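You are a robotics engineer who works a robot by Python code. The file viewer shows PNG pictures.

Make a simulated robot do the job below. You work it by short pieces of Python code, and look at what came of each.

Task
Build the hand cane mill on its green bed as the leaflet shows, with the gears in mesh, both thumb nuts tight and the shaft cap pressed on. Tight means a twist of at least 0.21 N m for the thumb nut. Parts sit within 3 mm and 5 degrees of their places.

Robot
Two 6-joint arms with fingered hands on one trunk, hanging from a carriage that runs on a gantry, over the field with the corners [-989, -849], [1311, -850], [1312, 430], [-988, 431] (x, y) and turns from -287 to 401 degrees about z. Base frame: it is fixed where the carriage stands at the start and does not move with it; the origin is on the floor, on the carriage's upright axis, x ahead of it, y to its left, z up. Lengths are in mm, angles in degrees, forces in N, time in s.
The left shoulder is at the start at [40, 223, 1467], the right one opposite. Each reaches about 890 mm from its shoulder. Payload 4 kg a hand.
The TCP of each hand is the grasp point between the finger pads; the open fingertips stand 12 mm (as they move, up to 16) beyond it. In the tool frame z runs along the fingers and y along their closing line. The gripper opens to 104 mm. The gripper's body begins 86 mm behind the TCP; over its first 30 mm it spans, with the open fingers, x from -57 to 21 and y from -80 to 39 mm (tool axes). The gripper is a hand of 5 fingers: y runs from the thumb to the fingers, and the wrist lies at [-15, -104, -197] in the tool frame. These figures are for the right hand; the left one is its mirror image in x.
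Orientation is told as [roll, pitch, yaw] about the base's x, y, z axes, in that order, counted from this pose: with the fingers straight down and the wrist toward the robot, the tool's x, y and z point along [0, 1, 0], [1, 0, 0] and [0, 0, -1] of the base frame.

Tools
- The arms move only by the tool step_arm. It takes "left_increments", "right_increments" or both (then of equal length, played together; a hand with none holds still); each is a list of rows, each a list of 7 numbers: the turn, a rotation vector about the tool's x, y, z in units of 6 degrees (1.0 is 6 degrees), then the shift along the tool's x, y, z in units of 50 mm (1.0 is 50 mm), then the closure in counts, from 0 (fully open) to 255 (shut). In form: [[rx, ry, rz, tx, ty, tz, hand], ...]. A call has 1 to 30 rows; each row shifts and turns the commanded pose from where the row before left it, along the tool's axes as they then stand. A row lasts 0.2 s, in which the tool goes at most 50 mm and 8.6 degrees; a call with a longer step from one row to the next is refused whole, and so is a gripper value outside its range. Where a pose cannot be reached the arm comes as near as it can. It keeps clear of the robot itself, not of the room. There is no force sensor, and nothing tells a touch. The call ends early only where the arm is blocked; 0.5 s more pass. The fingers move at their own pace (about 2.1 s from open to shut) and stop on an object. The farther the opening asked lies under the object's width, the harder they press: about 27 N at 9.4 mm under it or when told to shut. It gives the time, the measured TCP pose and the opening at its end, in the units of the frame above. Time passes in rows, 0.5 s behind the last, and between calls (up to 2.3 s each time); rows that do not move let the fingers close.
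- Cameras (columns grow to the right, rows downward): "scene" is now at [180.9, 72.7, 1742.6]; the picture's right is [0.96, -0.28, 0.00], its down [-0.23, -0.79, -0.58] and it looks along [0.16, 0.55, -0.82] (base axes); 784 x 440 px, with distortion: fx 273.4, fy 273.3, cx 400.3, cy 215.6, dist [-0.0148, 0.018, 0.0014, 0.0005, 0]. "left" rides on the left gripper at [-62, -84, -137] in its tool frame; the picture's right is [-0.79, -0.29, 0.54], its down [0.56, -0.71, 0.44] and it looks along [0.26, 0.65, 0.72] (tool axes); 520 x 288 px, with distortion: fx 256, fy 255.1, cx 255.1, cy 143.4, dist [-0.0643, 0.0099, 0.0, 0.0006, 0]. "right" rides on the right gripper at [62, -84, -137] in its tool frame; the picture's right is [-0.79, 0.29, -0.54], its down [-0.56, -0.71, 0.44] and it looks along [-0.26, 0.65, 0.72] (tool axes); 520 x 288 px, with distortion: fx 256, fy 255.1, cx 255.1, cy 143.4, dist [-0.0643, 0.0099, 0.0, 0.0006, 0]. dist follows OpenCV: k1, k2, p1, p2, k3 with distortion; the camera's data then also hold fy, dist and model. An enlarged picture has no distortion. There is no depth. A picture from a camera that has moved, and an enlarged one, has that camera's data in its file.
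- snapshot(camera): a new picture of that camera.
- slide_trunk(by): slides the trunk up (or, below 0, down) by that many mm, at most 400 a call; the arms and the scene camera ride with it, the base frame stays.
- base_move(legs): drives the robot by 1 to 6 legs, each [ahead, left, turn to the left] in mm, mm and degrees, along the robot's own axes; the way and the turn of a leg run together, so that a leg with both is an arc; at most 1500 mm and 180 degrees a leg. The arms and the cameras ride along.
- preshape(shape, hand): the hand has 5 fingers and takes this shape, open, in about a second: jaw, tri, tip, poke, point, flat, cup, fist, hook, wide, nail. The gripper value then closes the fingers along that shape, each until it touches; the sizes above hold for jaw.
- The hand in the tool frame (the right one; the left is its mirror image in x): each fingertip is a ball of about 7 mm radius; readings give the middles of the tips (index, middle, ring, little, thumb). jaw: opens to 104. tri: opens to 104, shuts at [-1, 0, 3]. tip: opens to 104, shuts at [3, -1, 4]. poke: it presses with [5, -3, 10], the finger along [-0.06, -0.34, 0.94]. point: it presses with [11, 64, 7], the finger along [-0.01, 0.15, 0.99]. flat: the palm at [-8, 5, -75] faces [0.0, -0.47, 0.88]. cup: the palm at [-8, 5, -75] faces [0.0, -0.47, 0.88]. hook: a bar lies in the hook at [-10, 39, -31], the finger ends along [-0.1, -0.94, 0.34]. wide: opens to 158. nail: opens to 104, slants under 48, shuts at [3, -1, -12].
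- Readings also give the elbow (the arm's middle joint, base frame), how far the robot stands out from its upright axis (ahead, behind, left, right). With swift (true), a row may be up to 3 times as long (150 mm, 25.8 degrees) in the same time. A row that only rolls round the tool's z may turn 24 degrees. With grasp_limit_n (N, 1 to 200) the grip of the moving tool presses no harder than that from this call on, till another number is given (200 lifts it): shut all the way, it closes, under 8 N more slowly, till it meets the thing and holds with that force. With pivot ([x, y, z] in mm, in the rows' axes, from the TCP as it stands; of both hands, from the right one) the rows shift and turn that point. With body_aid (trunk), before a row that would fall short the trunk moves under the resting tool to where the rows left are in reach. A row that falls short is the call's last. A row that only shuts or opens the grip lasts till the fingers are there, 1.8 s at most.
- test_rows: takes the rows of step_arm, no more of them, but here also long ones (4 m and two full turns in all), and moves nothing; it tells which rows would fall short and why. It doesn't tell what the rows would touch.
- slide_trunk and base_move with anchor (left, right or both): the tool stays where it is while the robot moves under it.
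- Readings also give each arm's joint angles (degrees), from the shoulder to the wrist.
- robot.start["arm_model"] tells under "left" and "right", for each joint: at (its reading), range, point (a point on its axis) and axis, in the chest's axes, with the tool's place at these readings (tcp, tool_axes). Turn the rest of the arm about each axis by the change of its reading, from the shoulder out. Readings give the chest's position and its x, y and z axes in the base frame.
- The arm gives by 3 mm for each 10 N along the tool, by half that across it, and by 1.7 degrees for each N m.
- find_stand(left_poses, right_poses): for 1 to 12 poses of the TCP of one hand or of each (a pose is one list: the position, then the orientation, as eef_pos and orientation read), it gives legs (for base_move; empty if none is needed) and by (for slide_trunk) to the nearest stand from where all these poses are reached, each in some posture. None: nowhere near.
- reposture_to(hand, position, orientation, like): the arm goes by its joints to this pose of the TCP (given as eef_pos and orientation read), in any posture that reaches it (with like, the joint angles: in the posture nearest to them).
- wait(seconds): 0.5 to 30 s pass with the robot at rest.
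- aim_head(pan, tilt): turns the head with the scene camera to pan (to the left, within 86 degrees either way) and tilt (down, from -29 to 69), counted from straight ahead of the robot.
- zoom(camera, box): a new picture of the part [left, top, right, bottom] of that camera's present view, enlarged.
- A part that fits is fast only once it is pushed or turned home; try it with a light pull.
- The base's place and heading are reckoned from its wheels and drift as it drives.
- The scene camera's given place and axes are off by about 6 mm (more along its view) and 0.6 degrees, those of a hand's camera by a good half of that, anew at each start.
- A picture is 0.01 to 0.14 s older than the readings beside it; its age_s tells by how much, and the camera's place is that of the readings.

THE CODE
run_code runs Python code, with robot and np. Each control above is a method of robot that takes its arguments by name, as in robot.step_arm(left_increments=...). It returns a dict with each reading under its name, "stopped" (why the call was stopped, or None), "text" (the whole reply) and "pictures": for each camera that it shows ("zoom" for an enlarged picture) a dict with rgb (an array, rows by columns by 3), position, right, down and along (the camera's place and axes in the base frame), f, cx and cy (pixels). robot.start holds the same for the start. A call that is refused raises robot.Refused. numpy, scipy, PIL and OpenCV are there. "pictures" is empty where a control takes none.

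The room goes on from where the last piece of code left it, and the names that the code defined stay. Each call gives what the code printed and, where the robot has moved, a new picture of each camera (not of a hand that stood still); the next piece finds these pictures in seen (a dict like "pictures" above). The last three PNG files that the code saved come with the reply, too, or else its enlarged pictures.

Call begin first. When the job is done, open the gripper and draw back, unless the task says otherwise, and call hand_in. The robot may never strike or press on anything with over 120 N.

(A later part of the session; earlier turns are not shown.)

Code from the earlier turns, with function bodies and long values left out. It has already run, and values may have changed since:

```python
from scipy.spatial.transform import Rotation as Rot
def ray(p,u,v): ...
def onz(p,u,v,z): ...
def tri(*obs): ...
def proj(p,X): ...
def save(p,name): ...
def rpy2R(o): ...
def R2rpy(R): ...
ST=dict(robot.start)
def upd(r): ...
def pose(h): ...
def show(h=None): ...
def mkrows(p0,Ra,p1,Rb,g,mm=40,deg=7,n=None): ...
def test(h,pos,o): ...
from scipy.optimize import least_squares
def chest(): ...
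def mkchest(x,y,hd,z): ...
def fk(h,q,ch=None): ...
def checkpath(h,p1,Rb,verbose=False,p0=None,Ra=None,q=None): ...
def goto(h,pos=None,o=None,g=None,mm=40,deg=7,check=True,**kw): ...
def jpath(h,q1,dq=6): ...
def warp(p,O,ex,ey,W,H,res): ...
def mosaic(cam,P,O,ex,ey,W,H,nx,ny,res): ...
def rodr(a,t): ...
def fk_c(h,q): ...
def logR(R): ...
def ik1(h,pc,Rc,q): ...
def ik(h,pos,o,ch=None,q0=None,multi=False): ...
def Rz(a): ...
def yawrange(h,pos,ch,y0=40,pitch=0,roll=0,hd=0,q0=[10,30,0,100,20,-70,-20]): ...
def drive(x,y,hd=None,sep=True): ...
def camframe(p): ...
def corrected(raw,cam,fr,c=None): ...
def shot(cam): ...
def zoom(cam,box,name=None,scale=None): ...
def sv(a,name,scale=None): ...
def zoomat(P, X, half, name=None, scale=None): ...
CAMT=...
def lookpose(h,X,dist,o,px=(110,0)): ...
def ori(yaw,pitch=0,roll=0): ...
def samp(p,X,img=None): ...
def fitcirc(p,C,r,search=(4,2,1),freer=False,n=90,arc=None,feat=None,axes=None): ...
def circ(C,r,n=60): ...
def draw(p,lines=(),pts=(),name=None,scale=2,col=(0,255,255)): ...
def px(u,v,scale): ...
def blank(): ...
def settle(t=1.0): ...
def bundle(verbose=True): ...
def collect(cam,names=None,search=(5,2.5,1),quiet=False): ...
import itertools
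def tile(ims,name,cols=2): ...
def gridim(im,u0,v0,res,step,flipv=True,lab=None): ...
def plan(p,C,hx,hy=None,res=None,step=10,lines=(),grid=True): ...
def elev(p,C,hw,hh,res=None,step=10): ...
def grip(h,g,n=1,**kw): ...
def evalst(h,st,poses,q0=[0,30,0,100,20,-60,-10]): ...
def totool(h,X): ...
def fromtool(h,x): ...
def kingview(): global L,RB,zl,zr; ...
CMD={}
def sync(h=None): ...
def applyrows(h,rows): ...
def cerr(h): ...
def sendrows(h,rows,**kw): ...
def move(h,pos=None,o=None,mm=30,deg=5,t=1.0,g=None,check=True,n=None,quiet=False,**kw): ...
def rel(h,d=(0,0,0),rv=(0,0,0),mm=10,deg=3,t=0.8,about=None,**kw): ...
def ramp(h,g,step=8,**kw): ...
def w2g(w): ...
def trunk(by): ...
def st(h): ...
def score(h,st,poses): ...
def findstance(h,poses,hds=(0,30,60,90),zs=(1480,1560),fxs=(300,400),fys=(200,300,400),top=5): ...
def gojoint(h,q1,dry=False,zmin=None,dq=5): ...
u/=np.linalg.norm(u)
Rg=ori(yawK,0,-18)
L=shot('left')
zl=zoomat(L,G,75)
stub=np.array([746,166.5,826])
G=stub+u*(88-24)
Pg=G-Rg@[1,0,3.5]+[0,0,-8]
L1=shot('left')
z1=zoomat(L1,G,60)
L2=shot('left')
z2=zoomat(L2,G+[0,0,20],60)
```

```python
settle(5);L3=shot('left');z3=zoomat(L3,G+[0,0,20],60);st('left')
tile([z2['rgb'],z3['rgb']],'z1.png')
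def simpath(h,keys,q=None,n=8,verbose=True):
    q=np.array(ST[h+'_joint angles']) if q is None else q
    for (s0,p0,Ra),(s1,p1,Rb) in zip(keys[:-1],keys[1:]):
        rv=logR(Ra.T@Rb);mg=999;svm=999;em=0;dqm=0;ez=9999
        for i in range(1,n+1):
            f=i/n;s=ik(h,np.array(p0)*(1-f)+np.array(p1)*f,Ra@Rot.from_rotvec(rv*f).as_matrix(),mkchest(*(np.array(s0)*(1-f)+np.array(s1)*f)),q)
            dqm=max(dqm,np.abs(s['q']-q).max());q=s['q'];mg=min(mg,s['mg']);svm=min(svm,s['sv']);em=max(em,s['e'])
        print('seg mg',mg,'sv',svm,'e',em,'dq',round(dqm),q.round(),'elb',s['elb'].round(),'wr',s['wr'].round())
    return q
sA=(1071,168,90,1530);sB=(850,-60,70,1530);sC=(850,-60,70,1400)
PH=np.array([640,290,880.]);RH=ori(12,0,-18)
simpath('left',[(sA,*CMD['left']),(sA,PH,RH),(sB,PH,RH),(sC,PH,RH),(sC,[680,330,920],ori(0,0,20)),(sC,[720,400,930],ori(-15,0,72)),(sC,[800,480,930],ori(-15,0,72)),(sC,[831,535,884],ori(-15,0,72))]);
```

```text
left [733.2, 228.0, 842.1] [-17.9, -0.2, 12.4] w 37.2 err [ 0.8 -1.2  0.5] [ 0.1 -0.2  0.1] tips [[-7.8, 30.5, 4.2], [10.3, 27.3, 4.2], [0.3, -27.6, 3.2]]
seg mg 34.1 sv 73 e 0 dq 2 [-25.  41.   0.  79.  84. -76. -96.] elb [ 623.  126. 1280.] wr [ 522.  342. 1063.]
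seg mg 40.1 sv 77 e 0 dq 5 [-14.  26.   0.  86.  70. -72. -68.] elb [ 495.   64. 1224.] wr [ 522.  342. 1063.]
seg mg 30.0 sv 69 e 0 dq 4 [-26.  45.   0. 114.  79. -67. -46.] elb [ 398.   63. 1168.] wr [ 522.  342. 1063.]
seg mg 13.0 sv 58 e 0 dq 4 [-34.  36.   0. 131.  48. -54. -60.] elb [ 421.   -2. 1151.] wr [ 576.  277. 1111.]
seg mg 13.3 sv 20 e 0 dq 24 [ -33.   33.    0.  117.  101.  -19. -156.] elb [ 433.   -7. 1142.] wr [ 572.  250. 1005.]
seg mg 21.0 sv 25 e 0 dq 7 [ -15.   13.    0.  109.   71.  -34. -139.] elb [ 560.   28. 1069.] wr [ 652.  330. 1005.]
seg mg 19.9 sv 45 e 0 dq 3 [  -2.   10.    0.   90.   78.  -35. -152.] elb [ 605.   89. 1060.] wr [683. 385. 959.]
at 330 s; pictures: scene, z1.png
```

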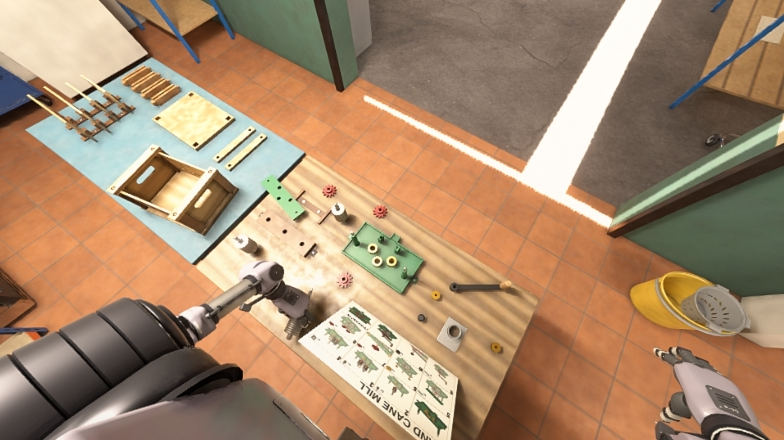

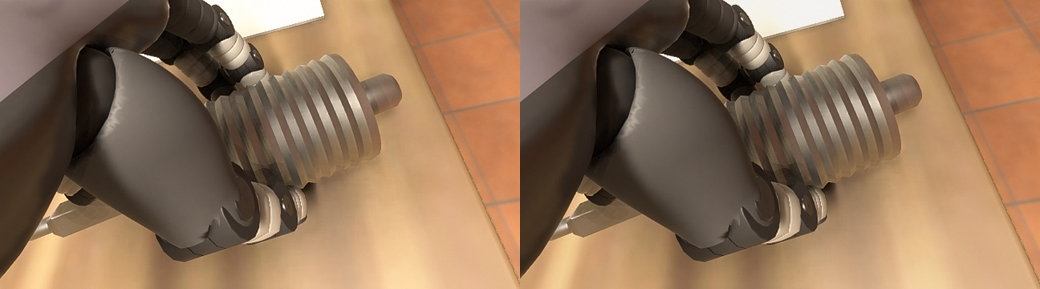

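```python
def drive(x,y,hd=None,anchor=None,turnfirst=False):
    bx,by,bh=ST['robot x, y, heading']
    if hd is None: hd=bh
    legs=[];d=Rz(-(hd if turnfirst else bh))@np.array([x-bx,y-by,0])
    if np.linalg.norm(d)>2: legs.append([float(d[0]),float(d[1]),0])
    if abs(hd-bh)>0.7: legs.insert(0 if turnfirst else len(legs),[0,0,float(hd-bh)])
    kw={} if anchor is None else dict(anchor=anchor)
    if legs: r=upd(robot.base_move(legs=legs,**kw))
    settle(1.5);sync()
    print('base',ST['robot x, y, heading'],'chest',ST['chest position'])
def trunk(by,anchor=None):
    kw={} if anchor is None else dict(anchor=anchor)
    upd(robot.slide_trunk(by=by,**kw));settle();sync()
def stance(): c=ST['chest position'];return (c[0],c[1],ST['robot x, y, heading'][2],c[2])
move('left',PH,RH,mm=10);st('left')
drive(850,-60,70,anchor='left');st('left')
trunk(1400-ST['chest position'][2],anchor='left');st('left');show()
```

```text
left [640.2, 290.1, 880.0] [-17.9, -0.2, 12.4] w 37.0 err [0.2 0.1 0. ] [ 0.1 -0.2  0.4] tips [[-7.8, 30.5, 4.2], [10.3, 27.3, 4.2], [0.3, -27.6, 3.2]]
base [853.0, -55.0, 69.7] chest [849.4, -55.2, 1531.2]
left [640.0, 290.1, 880.0] [-17.9, -0.2, 12.2] w 36.6 err [0. 0. 0.] [0. 0. 0.] tips [[-7.8, 30.5, 4.2], [10.3, 27.3, 4.2], [0.1, -27.5, 3.8]]
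left [640.1, 288.9, 880.9] [-17.9, -0.2, 12.1] w 36.8 err [0. 0. 0.] [0. 0. 0.] tips [[-7.8, 30.5, 4.2], [10.3, 27.3, 4.2], [0.1, -27.5, 3.8]]
left [640.1, 288.9, 880.9] [-17.9, -0.2, 12.1] w 36.8 q [-27.5, 46.2, 0.0, 115.4, 79.6, -64.9, -45.6] elb [393.1, 66.6, 1172.8]
right [1435.7, 205.7, 1014.7] [-16.9, -1.1, 82.5] w 103.9 q [-14.0, 49.1, 0.0, 119.3, 25.4, -60.5, 8.4] elb [1307.5, -203.3, 1170.8]
base [853.0, -55.0, 69.7] chest [848.7, -53.8, 1397.8] t 348.3
at 348 s; pictures: scene, right, left
```

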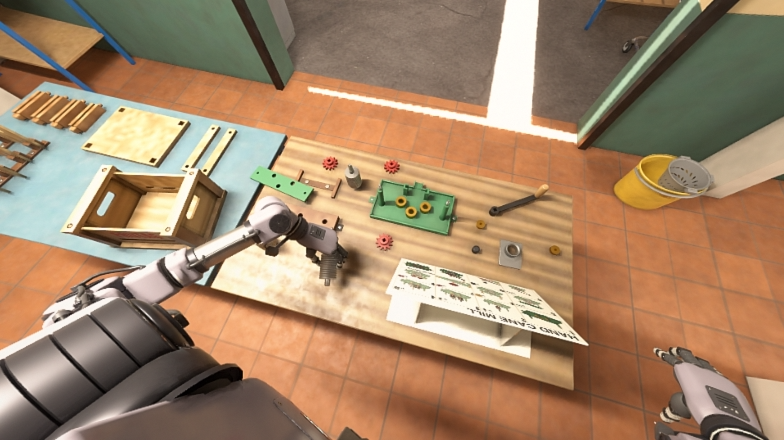

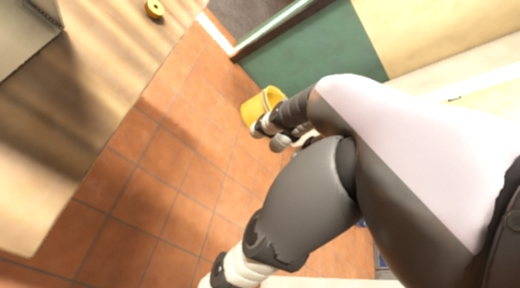

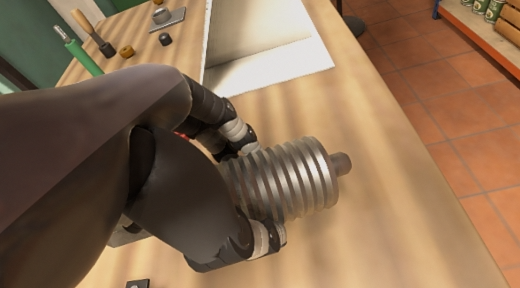

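```python
ZB=834.9
BED0={'bL':np.array([-42.7,0]),'bK':np.array([0,-30.]),'bR':np.array([42.7,0])}
BED=dict(o=np.array([831.1,564.9]),a=0.)
def bed(x,y,z): return np.r_[BED['o']+Rz(BED['a'])[:2,:2]@[x,y],z]
def fitbed(pts):
    A=np.array([BED0[k] for k in pts]);B=np.array([pts[k][:2] for k in pts]);a=A-A.mean(0);b=B-B.mean(0)
    th=np.degrees(np.arctan2((a[:,0]*b[:,1]-a[:,1]*b[:,0]).sum(),(a*b).sum()))
    o=B.mean(0)-Rz(th)[:2,:2]@A.mean(0);return o,th
def findbushes(P,guess=None,names=('bL','bK','bR'),search=(5,2.5,1)):
    out={}
    for k in names:
        X=bed(*BED0[k],ZB) if guess is None else guess[k]
        zq=zoomat(P,X,32)
        if zq is None: continue
        c=fitcirc(zq,X,18.05,search=search,freer=True)
        print(k,c[0],round(c[1],2),round(c[2],2))
        if c[2]>0.6 and abs(c[1]-18.05)<0.7: out[k]=c[0]
    return out
S=shot('scene')
b=findbushes(S,{k:onz(S,*uv,ZB) for k,uv in dict(bL=(401.5,200.5),bK=(412,211),bR=(425.5,206)).items()})
BED['o'],BED['a']=fitbed(b);print(BED)
sC=stance()
simpath('left',[(sC,*CMD['left']),(sC,[680,340,925],ori(-5,0,20)),(sC,[720,390,925],ori(-25,0,70)),(sC,[800,480,925],ori(-20,0,70))]);
move('left',[680,340,925],ori(-5,0,20),mm=10,deg=3);move('left',[720,390,925],ori(-25,0,70),mm=10,deg=3);st('left')
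```

```text
bL [788.4 565.7 834.9] 18.03 1.0
bK [831.  535.9 834.9] 18.01 1.0
bR [873.6 565.9 834.9] 17.99 0.99
{'o': array([831. , 565.9]), 'a': np.float64(0.07454128429047417)}
seg mg 12.9 sv 56 e 0 dq 4 [-33.  40.   0. 131.  53. -54. -63.] elb [ 404.   25. 1161.] wr [ 571.  296. 1116.]
seg mg 6.8 sv 28 e 0 dq 20 [ -33.   40.    0.  115.  114.  -27. -165.] elb [ 404.   28. 1161.] wr [ 549.  271. 1007.]
seg mg 13.0 sv 31 e 0 dq 8 [ -14.   17.    0.  108.   75.  -38. -140.] elb [ 542.   46. 1071.] wr [ 640.  346. 1007.]
err left [ 2.   1.5 -0.2] [ 0.1 -0.   0.1]
left [722.0, 390.1, 925.0] [69.8, -0.1, -25.0] w 36.1 err [2.  0.1 0. ] [-0.2 -0.  -0. ] tips [[-7.8, 30.5, 4.2], [10.3, 27.3, 4.2], [-1.3, -27.5, 3.1]]
at 358 s; pictures: scene, left, 624_zoom.png, 625_zoom.png, 626_zoom.png
```

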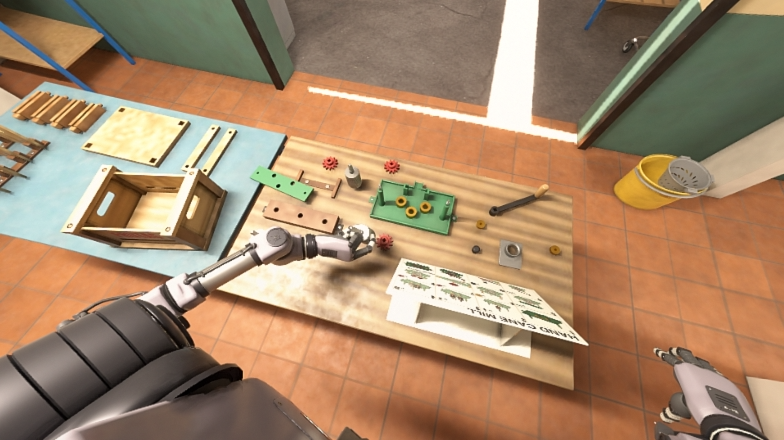

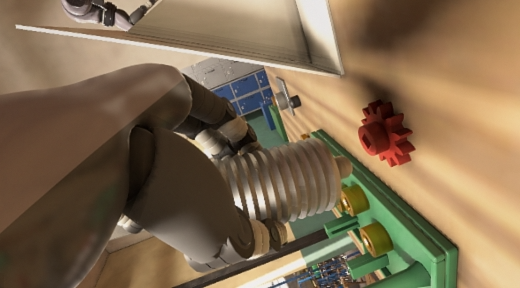

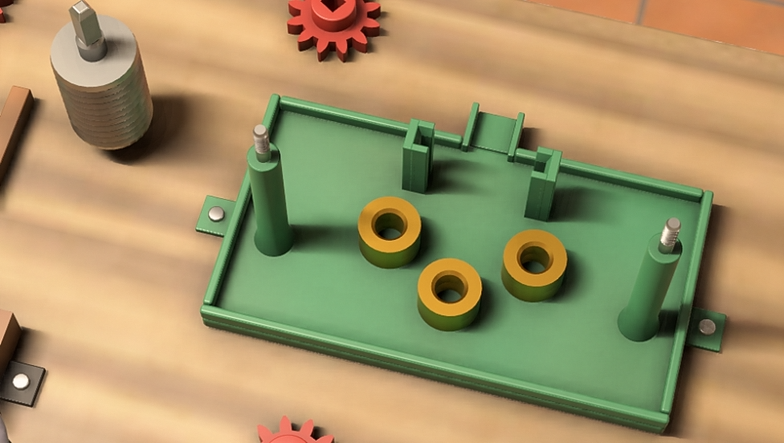

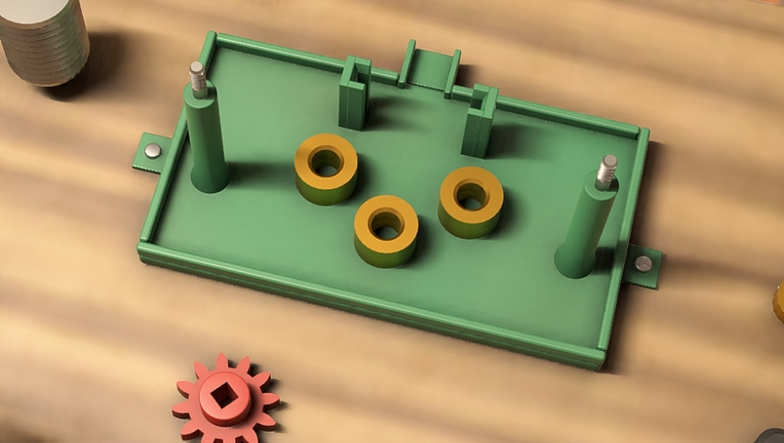

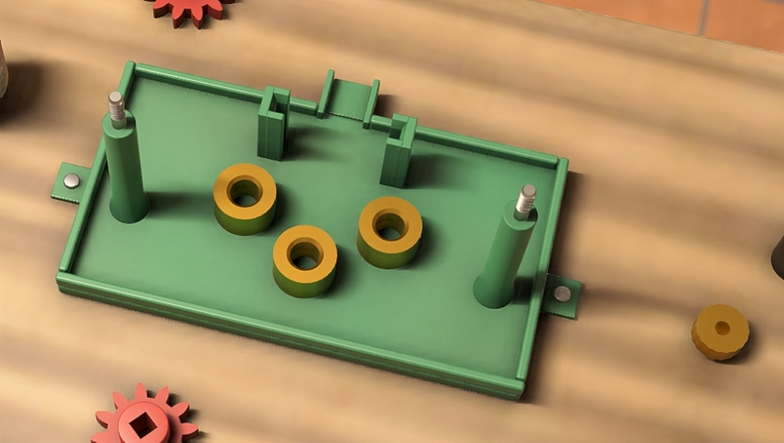

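```python
L=shot('left');S=shot('scene');C=CMD['left'][0]+[-4,-7,0]
zl=zoomat(L,C+[0,0,-25],45);zs=zoomat(S,C+[0,0,20],60,'z2.png',1.5)
L['rgb'].shape
zl2=zoom('left',[90,120,370,275],'z3.png',2)
tile([elev(zl,C+[0,0,-30],45,45,res=6,step=5),elev(zs,C+[0,0,10],45,100,res=2.7,step=10)],'z1.png')
```

```text
at 358 s; pictures: z2.png, z3.png, z1.png
```

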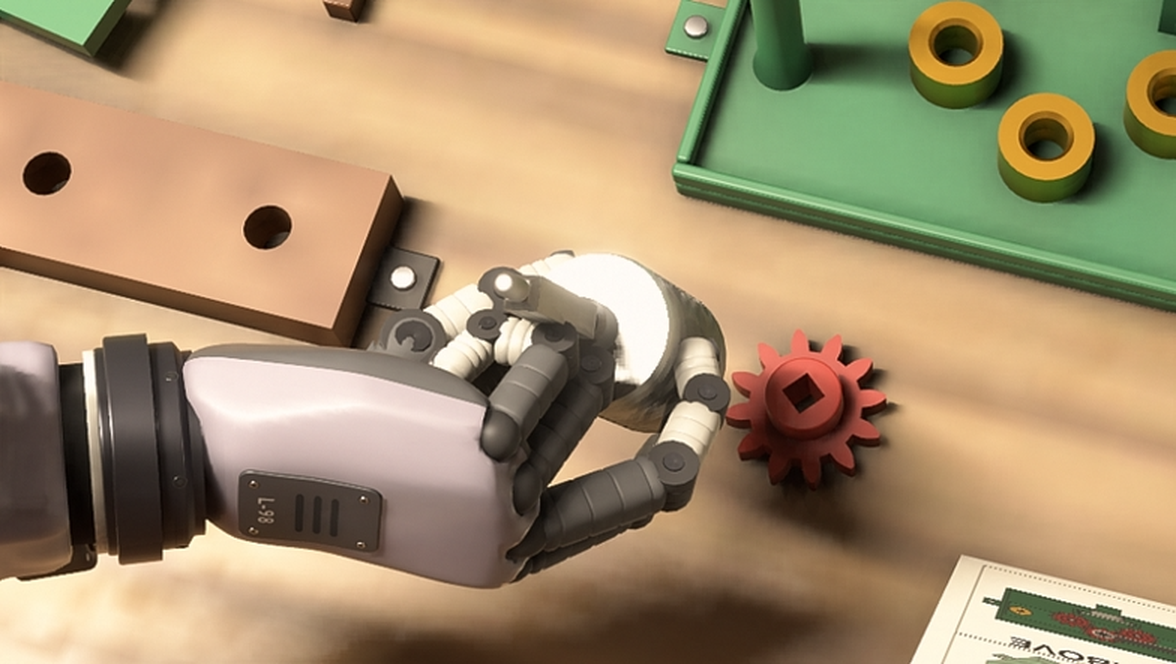

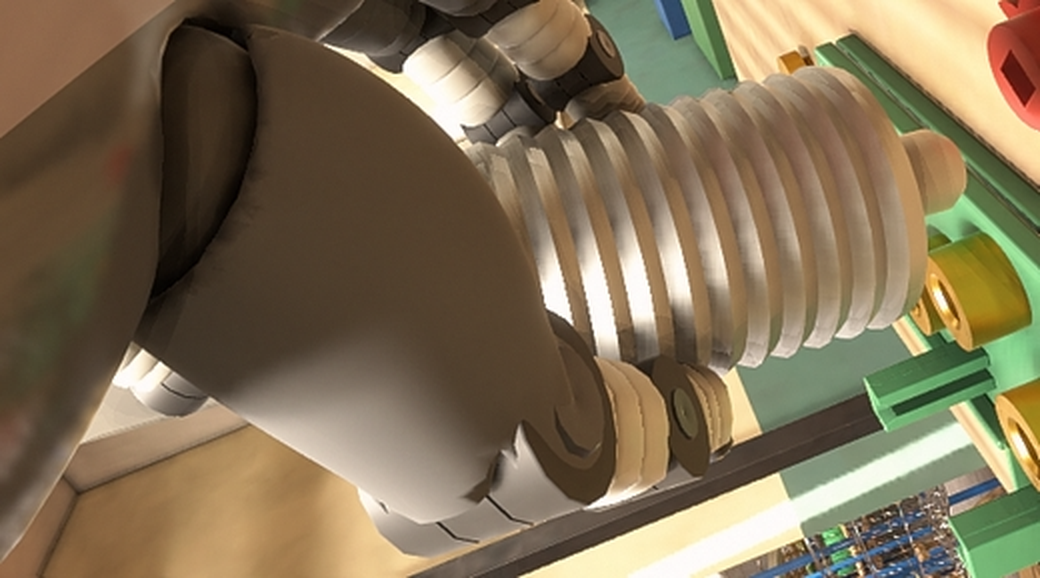

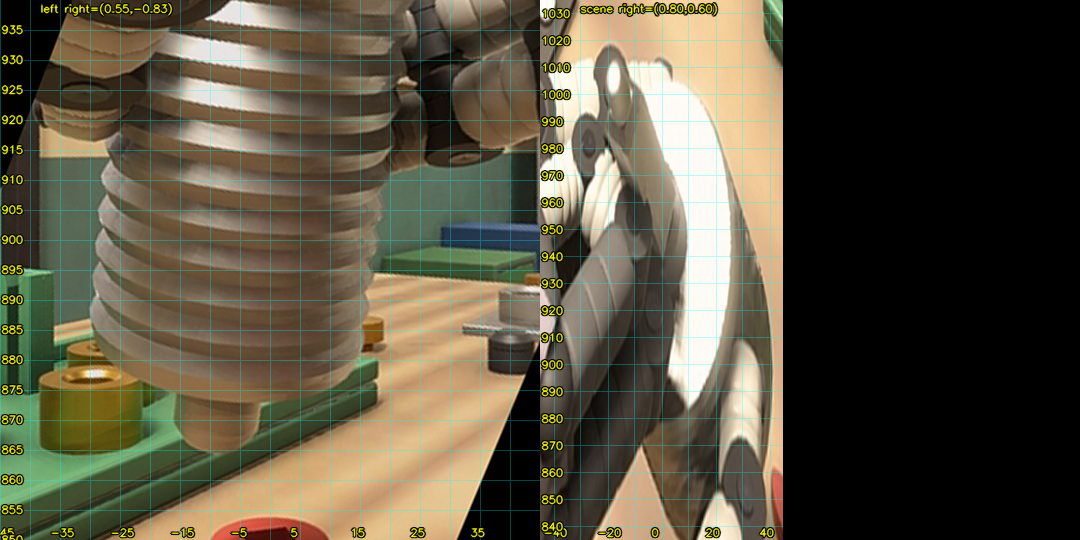

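```python
def ax3(t): d=np.array([t[0],t[1],1.]);return d/np.linalg.norm(d)
def ring(B,d,s,r,n=40):
    e1=np.cross(d,[0.3,0.9,0.1]);e1/=np.linalg.norm(e1);e2=np.cross(d,e1);th=np.linspace(0,2*np.pi,n)
    return B+d*s+r*(np.cos(th)[:,None]*e1+np.sin(th)[:,None]*e2)
KING=[(0,6.2),(3,7.6),(18,7.6),(18,24),(88,24),(88,7.75),(101,7.75),(157,5),(171.5,3)]
def rollerlines(p,B,d,prof=KING):
    ls=[ring(B,d,s,r) for s,r in prof]
    v=B+d*50-p['position'];e=np.cross(d,v);e/=np.linalg.norm(e)
    for sg in(-1,1): ls.append(np.array([B+d*18+sg*e*24.5,B+d*88+sg*e*24.5]))
    ls.append(np.array([B,B+d*prof[-1][0]]));return ls
def fitaxis(pobs,lobs,B0,t0=(0,0)):
    # pobs: (pic,s,uv) point at distance s on the axis; lobs: (pic,uv) pixel on the axis line
    def f(x):
        B=x[:3];d=ax3(x[3:]);out=[]
        for p,s,uv in pobs:
            o,r=ray(p,*uv);v=B+d*s-o;out+=list(v-r*(v@r))
        for p,uv in lobs:
            o,r=ray(p,*uv);n=np.cross(r,d);n/=np.linalg.norm(n);out.append(n@(B-o))
        return out
    r=least_squares(f,np.r_[B0,t0]);print('res',np.abs(r.fun).max().round(2))
    return r.x[:3],ax3(r.x[3:])
def elevpt(p,C,u,z):
    C=np.array(C,float);d=C-p['position'];d[2]=0;d/=np.linalg.norm(d);e=np.array([d[1],-d[0],0]);X=C+e*u;X[2]=z;return proj(p,X)[0]
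B,d=fitaxis([(zl,0,elevpt(zl,C,-9,867)),(zs,171.5,px(507,282,1.5))],[(zl,elevpt(zl,C,-4.3,910)),(zs,px(606,320,1.5))],C+[0,0,-60])
print(B,d,np.degrees(np.arccos(d[2])),totool('left',B),pose('left')[1].T@d)
tile([draw(zl2,rollerlines(zl2,B,d),scale=2),draw(zs,rollerlines(zs,B,d),scale=1.33)],'z1.png',1)
```

```text
res 0.27
[739.9 411.9 856.1] [-0.2 -0.3  0.9] 18.68205114280184 [-55.2   6.9  49.4] [ 0.8 -0.1 -0.6]
at 358 s; pictures: z1.png
```

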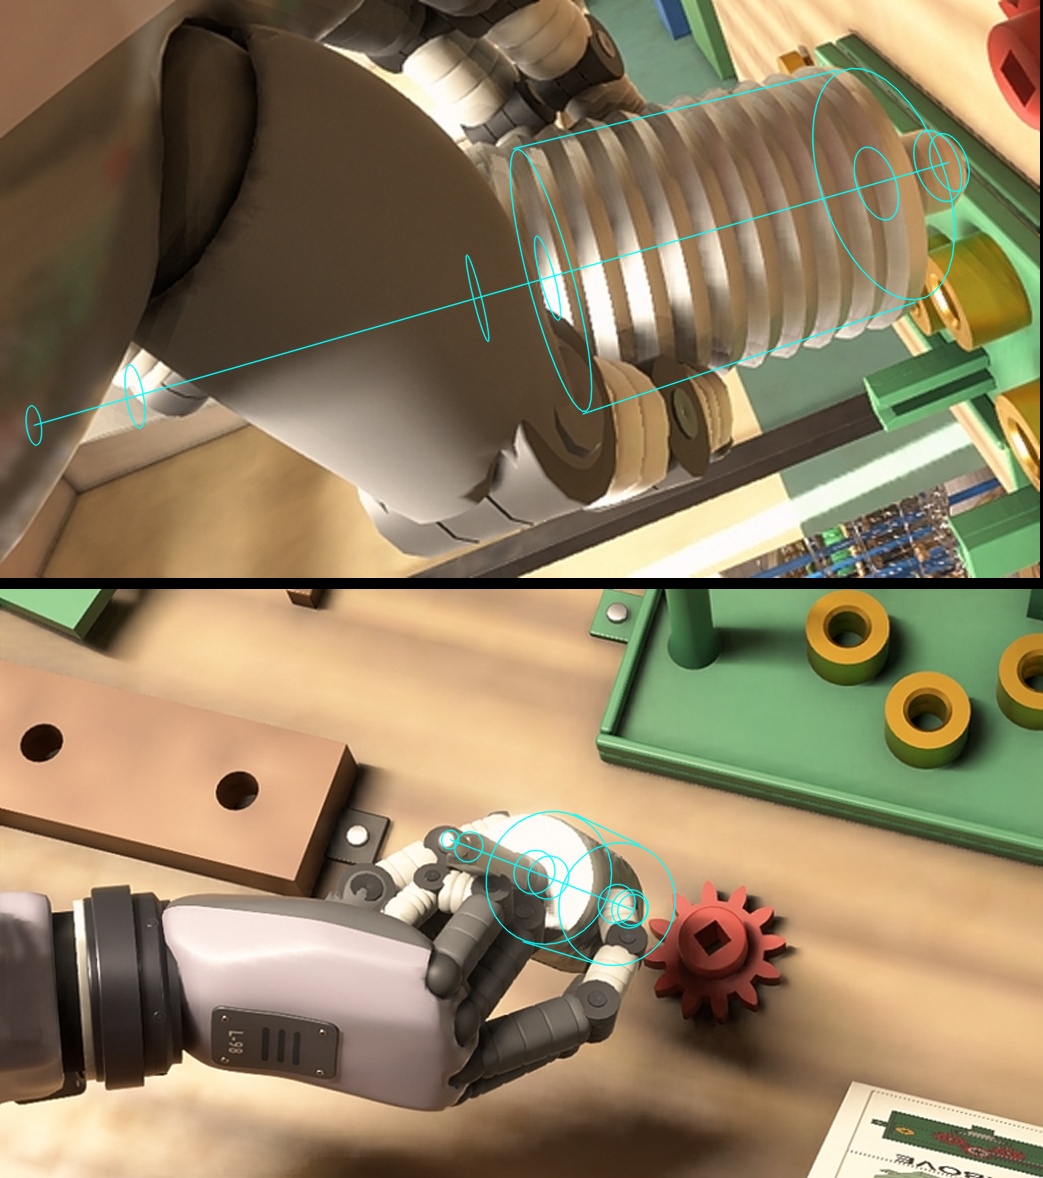

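```python
def fitaxis(B0,t0=(0,0),pobs=(),lobs=(),tobs=(),robs=()):
    # pobs (pic,s,uv): axis point; lobs (pic,uv): on axis line; tobs (pic,r,uv): tangent ray; robs (pic,s,r,uv): on a rim
    def f(x):
        B=x[:3];d=ax3(x[3:]);out=[]
        for p,s,uv in pobs:
            o,r=ray(p,*uv);v=B+d*s-o;out+=list(v-r*(v@r))
        for p,uv in lobs:
            o,r=ray(p,*uv);n=np.cross(r,d);n/=np.linalg.norm(n);out.append(n@(B-o))
        for p,rr,uv in tobs:
            o,r=ray(p,*uv);n=np.cross(r,d);n/=np.linalg.norm(n);out.append(abs(n@(B-o))-rr)
        for p,s,rr,uv in robs:
            o,r=ray(p,*uv);c=B+d*s;X=o+r*((c-o)@d)/(r@d);out.append((np.linalg.norm(X-c)-rr)*max(abs(r@d),.3))
        return out
    r=least_squares(f,np.r_[B0,t0]);print('res',np.round(r.fun,1))
    return r.x[:3],ax3(r.x[3:])
B,d=fitaxis(C+[5,10,-60],(-.1,-.1),pobs=[(zl2,0,px(950,166,2)),(zs,171.5,px(507,282,1.5))],
  tobs=[(zl2,24.5,px(*a,2)) for a in[(815,67),(770,82),(725,91),(683,98),(820,346),(787,356),(750,367)]],
  robs=[(zs,88,24,px(*a,1.5)) for a in[(668,325),(645,268),(600,254),(650,375)]])
print(B,d,np.degrees(np.arccos(d[2])),totool('left',B),(pose('left')[1].T@d).round(3).tolist())
tile([draw(zl2,rollerlines(zl2,B,d),scale=2),draw(zs,rollerlines(zs,B,d),scale=1.33)[100:420]],'z1.png',1)
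```

```text
res [-0.2  0.3  0.1 -0.2  0.2  0.1  0.3 -0.5 -0.2  0.3 -0.   0.   0.  -0.3  0.6 -0.1 -0.3]
[727.3 403.9 860.8] [-0.1 -0.2  1. ] 14.304457318318843 [-55.2  -1.1  36. ] [0.824, -0.005, -0.566]
at 358 s; pictures: z1.png
```

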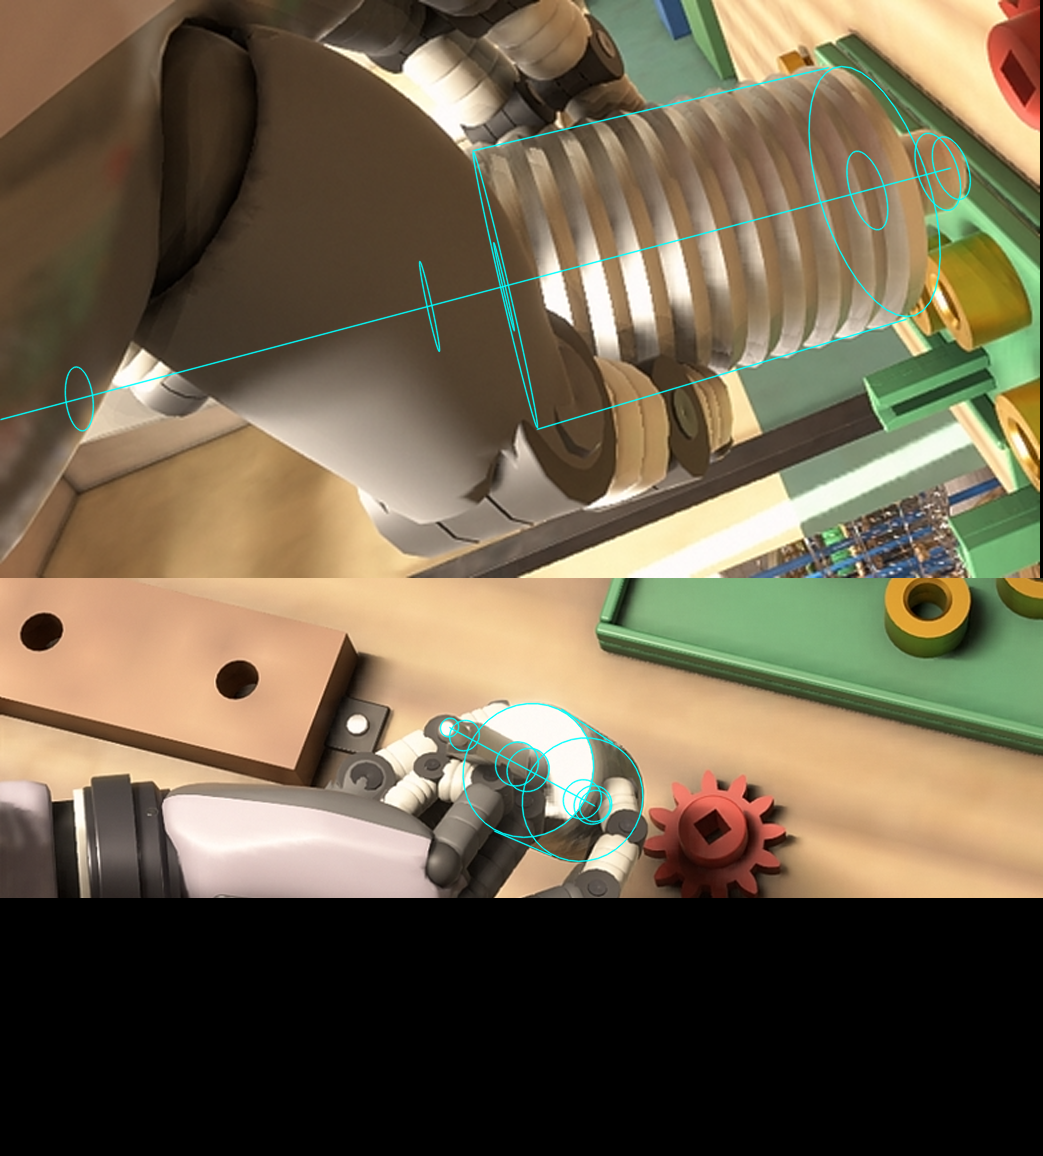

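```python
Bt=totool('left',B);dt=pose('left')[1].T@d
def upright(R,dt):
    a=R@dt;v=np.cross(a,[0,0,1.]);return Rot.from_rotvec(v/np.linalg.norm(v)*np.arccos(a[2])).as_matrix()@R
Ru=upright(ori(-18,0,55.5),dt)
def at(h,ptool,X,R,**kw): return move(h,np.array(X,float)-R@ptool,R,**kw)
bK=bed(0,-30,ZB)
simpath('left',[(sC,*CMD['left']),(sC,np.array([740,430,868])-Ru@Bt,Ru),(sC,bK+[0,0,30]-Ru@Bt,Ru),(sC,bK+[0,0,-20]-Ru@Bt,Ru)]);
at('left',Bt,[740,430,868],Ru,mm=10,deg=2);at('left',Bt,bK+[0,0,30],Ru,mm=12);at('left',Bt,bK+[0,0,10],Ru,mm=5);st('left')
def kview():
    global L,S,zl,zs,B,d
    L=shot('left');S=shot('scene');B=fromtool('left',Bt);d=pose('left')[1]@dt
    zl=zoomat(L,B+[0,0,12],42);zs=zoomat(S,bK+[0,0,60],60)
    bl=[circ(bed(*BED0[k],ZB),r) for k in BED0 for r in(18.05,8.1)]
    draw(zl,rollerlines(zl,B,d)+bl,name='z1.png',scale=2.2);draw(zs,rollerlines(zs,B,d)+bl,name='z2.png',scale=1.5)
KING=[(0,6.2),(3,7.6),(20,24),(88,24),(88,7.75),(101,7.75),(171.5,3)]
rollerlines.__defaults__=(KING,)
kview()
```

```text
seg mg 16.2 sv 29 e 0 dq 9 [ -24.   27.    0.  121.   63.  -40. -112.] elb [ 474.   22. 1105.] wr [ 596.  317. 1059.]
seg mg 25.0 sv 59 e 0 dq 3 [   0.    9.    0.  103.   52.  -54. -116.] elb [ 613.  110. 1058.] wr [ 687.  422. 1055.]
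seg mg 31.5 sv 69 e 0 dq 1 [   1.    8.    0.   93.   57.  -49. -124.] elb [ 618.  113. 1058.] wr [ 687.  423. 1005.]
err left [-0.3  2.5 -0.3] [ 0.1 -0.1  0.3]
err left [ 0.1  2.9 -0.3] [-0.  -0.1  0.3]
left [833.0, 539.8, 910.5] [55.5, 0.2, -17.7] w 36.5 err [ 0.1  2.9 -0.3] [-0.  -0.1  0.3] tips [[-8.9, 28.7, 3.6], [10.5, 26.6, 3.7], [0.4, -27.7, 2.8]]
at 368 s; pictures: scene, left, z1.png, z2.png
```

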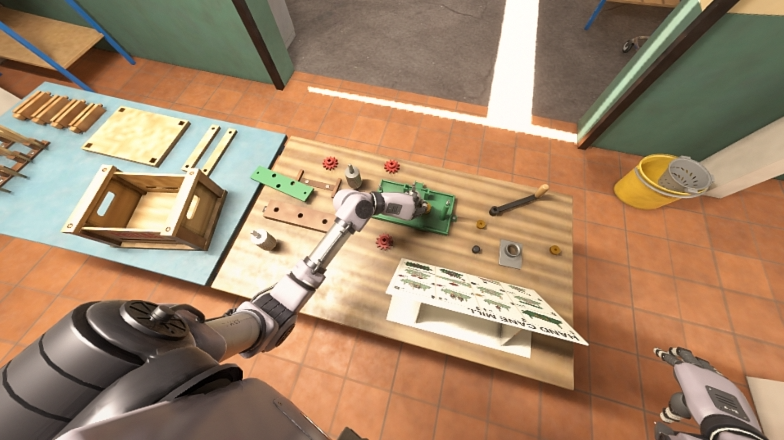

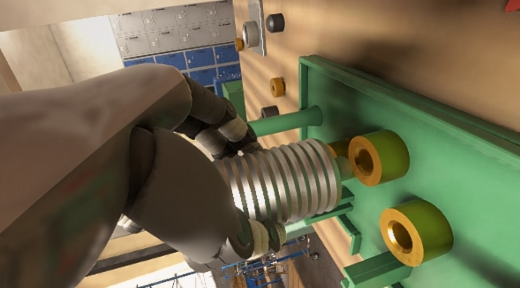

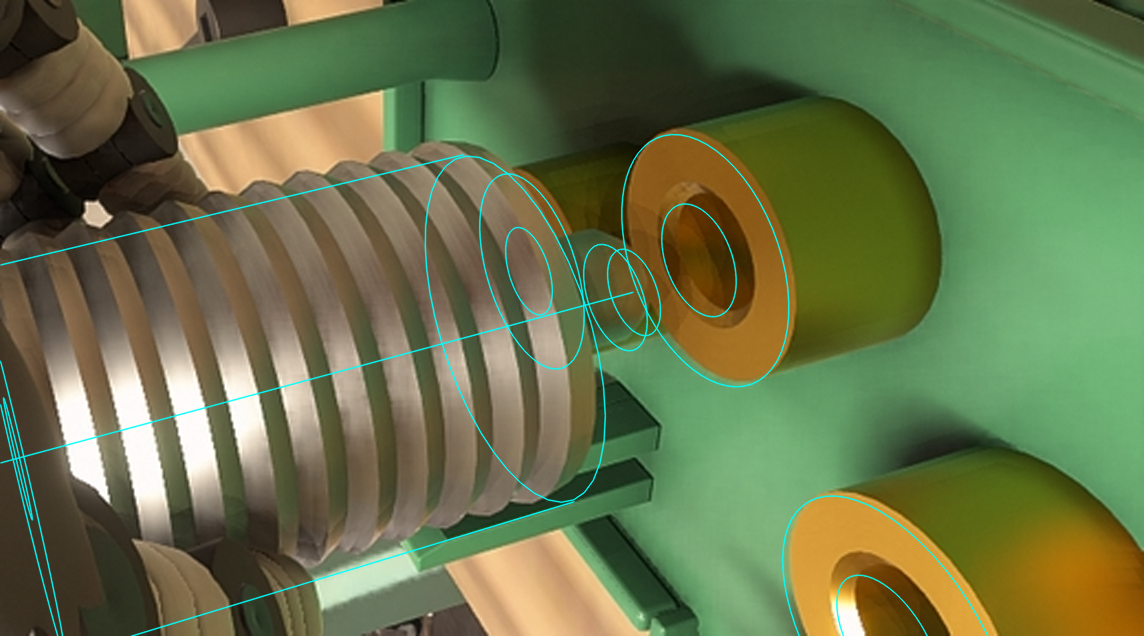

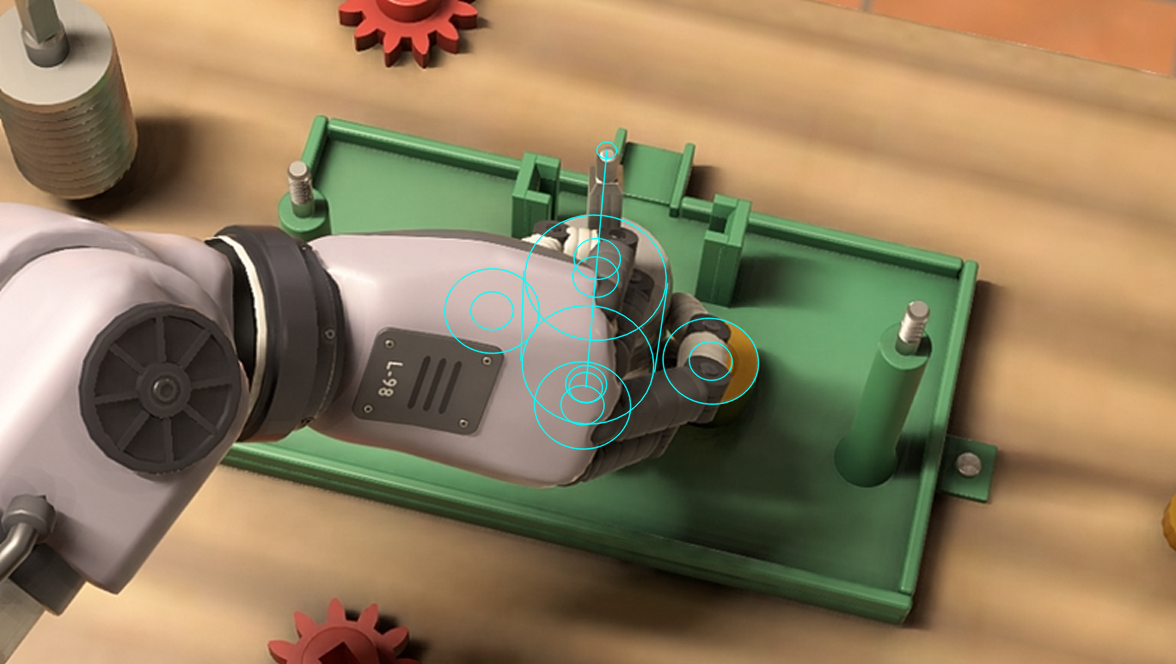

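```python
bk=fitcirc(zl,bK,18.05,freer=True,search=(3,1.5,.8));print(bk)
best=[]
for yw,pt,rl,y,z in itertools.product((140,155,170),(-45,-30),(0,20),(380,440),(1000,1060)):
    p=np.array([1340,y,z]);R=ori(yw,pt,rl);c,Rc=CAMT['right'];v=(R@Rc).T@(bK-(p+R@c));uv=(255+256*v[0]/v[2],143+256*v[1]/v[2])
    if not(50<uv[0]<220 and 50<uv[1]<220): continue
    s=ik('right',p,R,q0=[10,20,0,70,70,-80,-60])
    if s['e']<1 and s['mg']>12: best.append((s['mg'],yw,pt,rl,y,z,np.round(uv),s['q'].round(),s['elb'].round(),s['wr'].round()))
for b_ in sorted(best,key=lambda a:-a[0])[:4]: print(b_)
blank()
```

```text
(array([830. , 534.2, 834.9]), np.float64(17.905189000087532), 0.9111111111111111)
(np.float64(28.8), 140, -45, 0, 380, 1060, array([ 92., 147.]), array([ 32.,  34.,   0.,  63., 110., -86., -81.]), array([1311.,    7., 1170.]), array([1513.,  254., 1126.]))
(np.float64(28.6), 140, -30, 0, 380, 1000, array([141.,  80.]), array([ 32.,  29.,   0.,  64.,  91., -86., -79.]), array([1292.,   22., 1158.]), array([1495.,  270., 1119.]))
(np.float64(28.0), 140, -30, 0, 380, 1060, array([129.,  99.]), array([ 31.,  32.,   0.,  74.,  93., -87., -69.]), array([1305.,   10., 1164.]), array([1495.,  270., 1179.]))
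(np.float64(27.8), 140, -30, 0, 440, 1000, array([115.,  69.]), array([ 48.,  22.,   0.,  39.,  82., -87., -89.]), array([1283.,  104., 1208.]), array([1495.,  330., 1119.]))
at 368 s; pictures: blank.png
```

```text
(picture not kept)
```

```python
move('right',[1350,380,1050],ori(145,-40,0),mm=25,deg=4);st('left')
RB=shot('right');zr=zoomat(RB,bK+[0,0,85],100);zr2=zoomat(RB,bK+[0,0,20],45)
L=shot('left');zl=zoomat(L,bK+[0,0,20],42)
tile([elev(zr,bK+[0,0,85],45,100,res=3.6,step=10),elev(zr2,bK+[0,0,15],30,40,res=9,step=5),elev(zl,bK+[0,0,15],30,40,res=9,step=5)],'z1.png',3)
```

```text
left [833.0, 539.8, 910.5] [55.5, 0.2, -17.7] w 36.5 err [ 0.1  2.9 -0.3] [-0.  -0.1  0.3] tips [[-8.0, 29.7, 3.6], [10.5, 26.6, 3.7], [0.4, -27.7, 2.8]]
at 375 s; pictures: scene, right, z1.png
```

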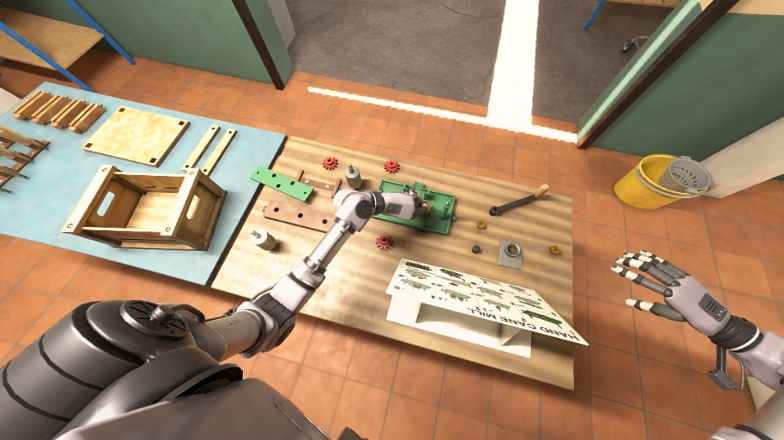

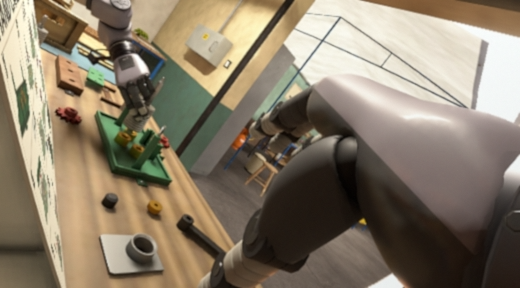

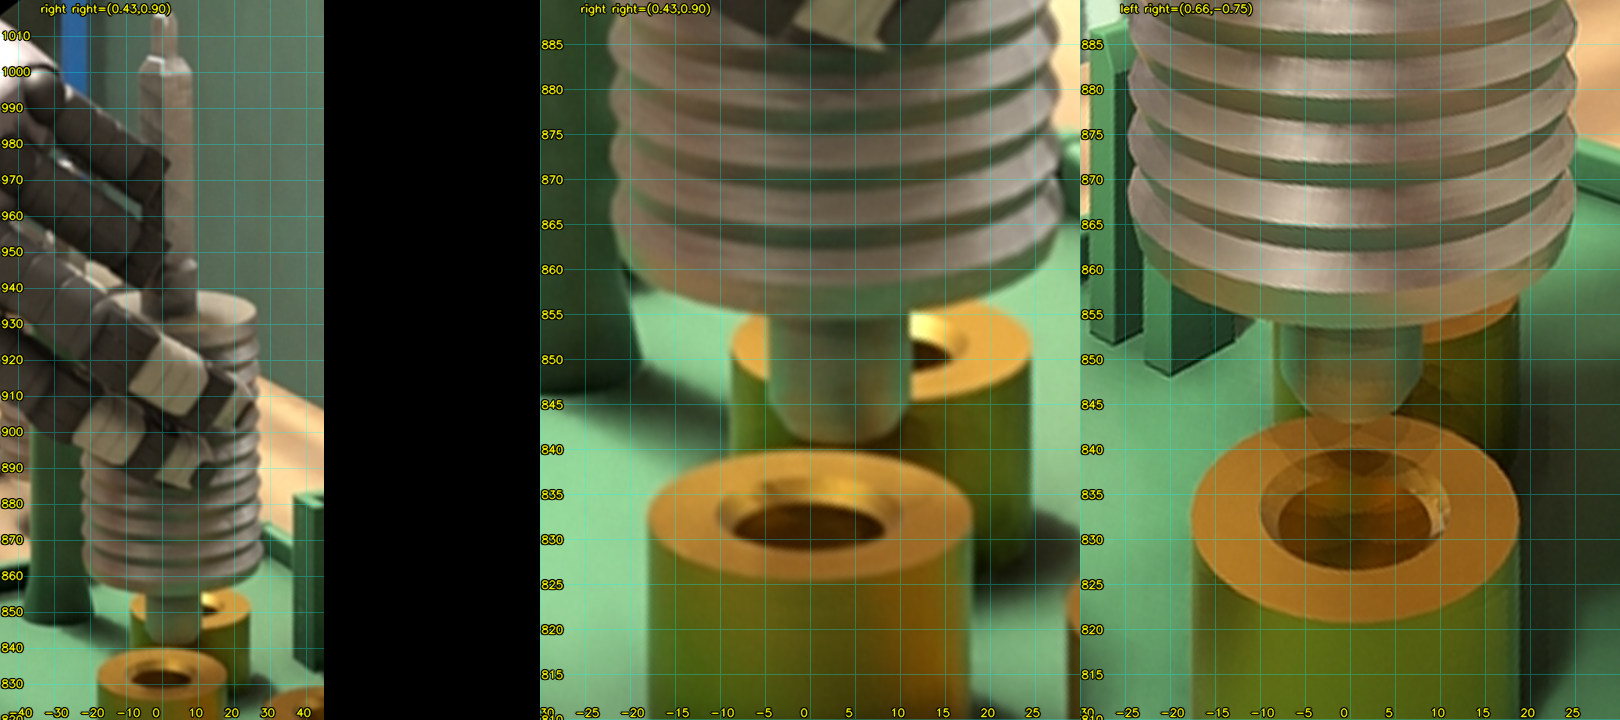

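```python
def twoview(X,hw=30,hh=40,res=7,step=5,cams=('right','left'),name='z1.png',half=None):
    ims=[]
    for c in cams:
        P=shot(c);z=zoomat(P,X,half or max(hw,hh)*1.1)
        if z is None: z=P
        ims.append(elev(z,X,hw,hh,res=res,step=step))
    tile(ims,name,len(ims))
Bc=CMD['left'][0]+CMD['left'][1]@Bt
rel('left',[-2.4,-2.5,0],rv=[-0.65,0.74,0],about=Bc,quiet=True);rel('left',[0,0,-8],mm=3,quiet=True);st('left')
twoview(bK+[0,0,12],30,28,res=9)
```

```text
left [831.2, 537.7, 902.6] [54.7, 0.8, -17.7] w 36.5 err [-0.1  2.6 -0.1] [ 0.  -0.   0.3] tips [[-8.0, 29.7, 3.6], [10.5, 26.6, 3.7], [0.4, -27.7, 2.8]]
at 378 s; pictures: scene, left, z1.png
```

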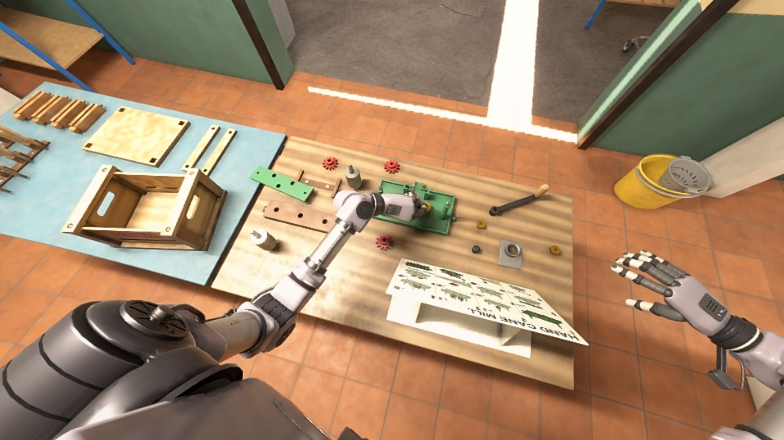

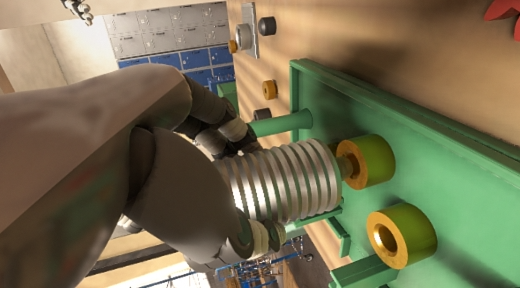

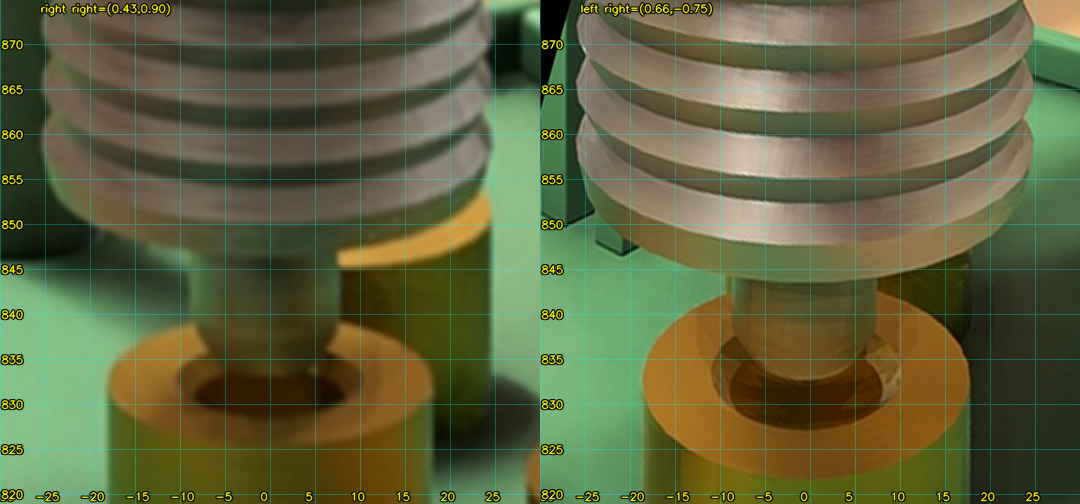

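```python
rel('left',[0.3,0.4,0],quiet=True);rel('left',[0,0,-20],mm=2.5,quiet=True);st('left')
twoview(bK+[0,0,12],30,28,res=9)
```

```text
left [831.3, 538.5, 883.8] [54.7, 0.8, -17.7] w 36.5 err [-0.3  3.   1.1] [ 0.  -0.   0.3] tips [[-8.0, 29.7, 3.6], [10.5, 26.6, 3.7], [0.4, -27.7, 2.8]]
at 382 s; pictures: scene, left, z1.png
```

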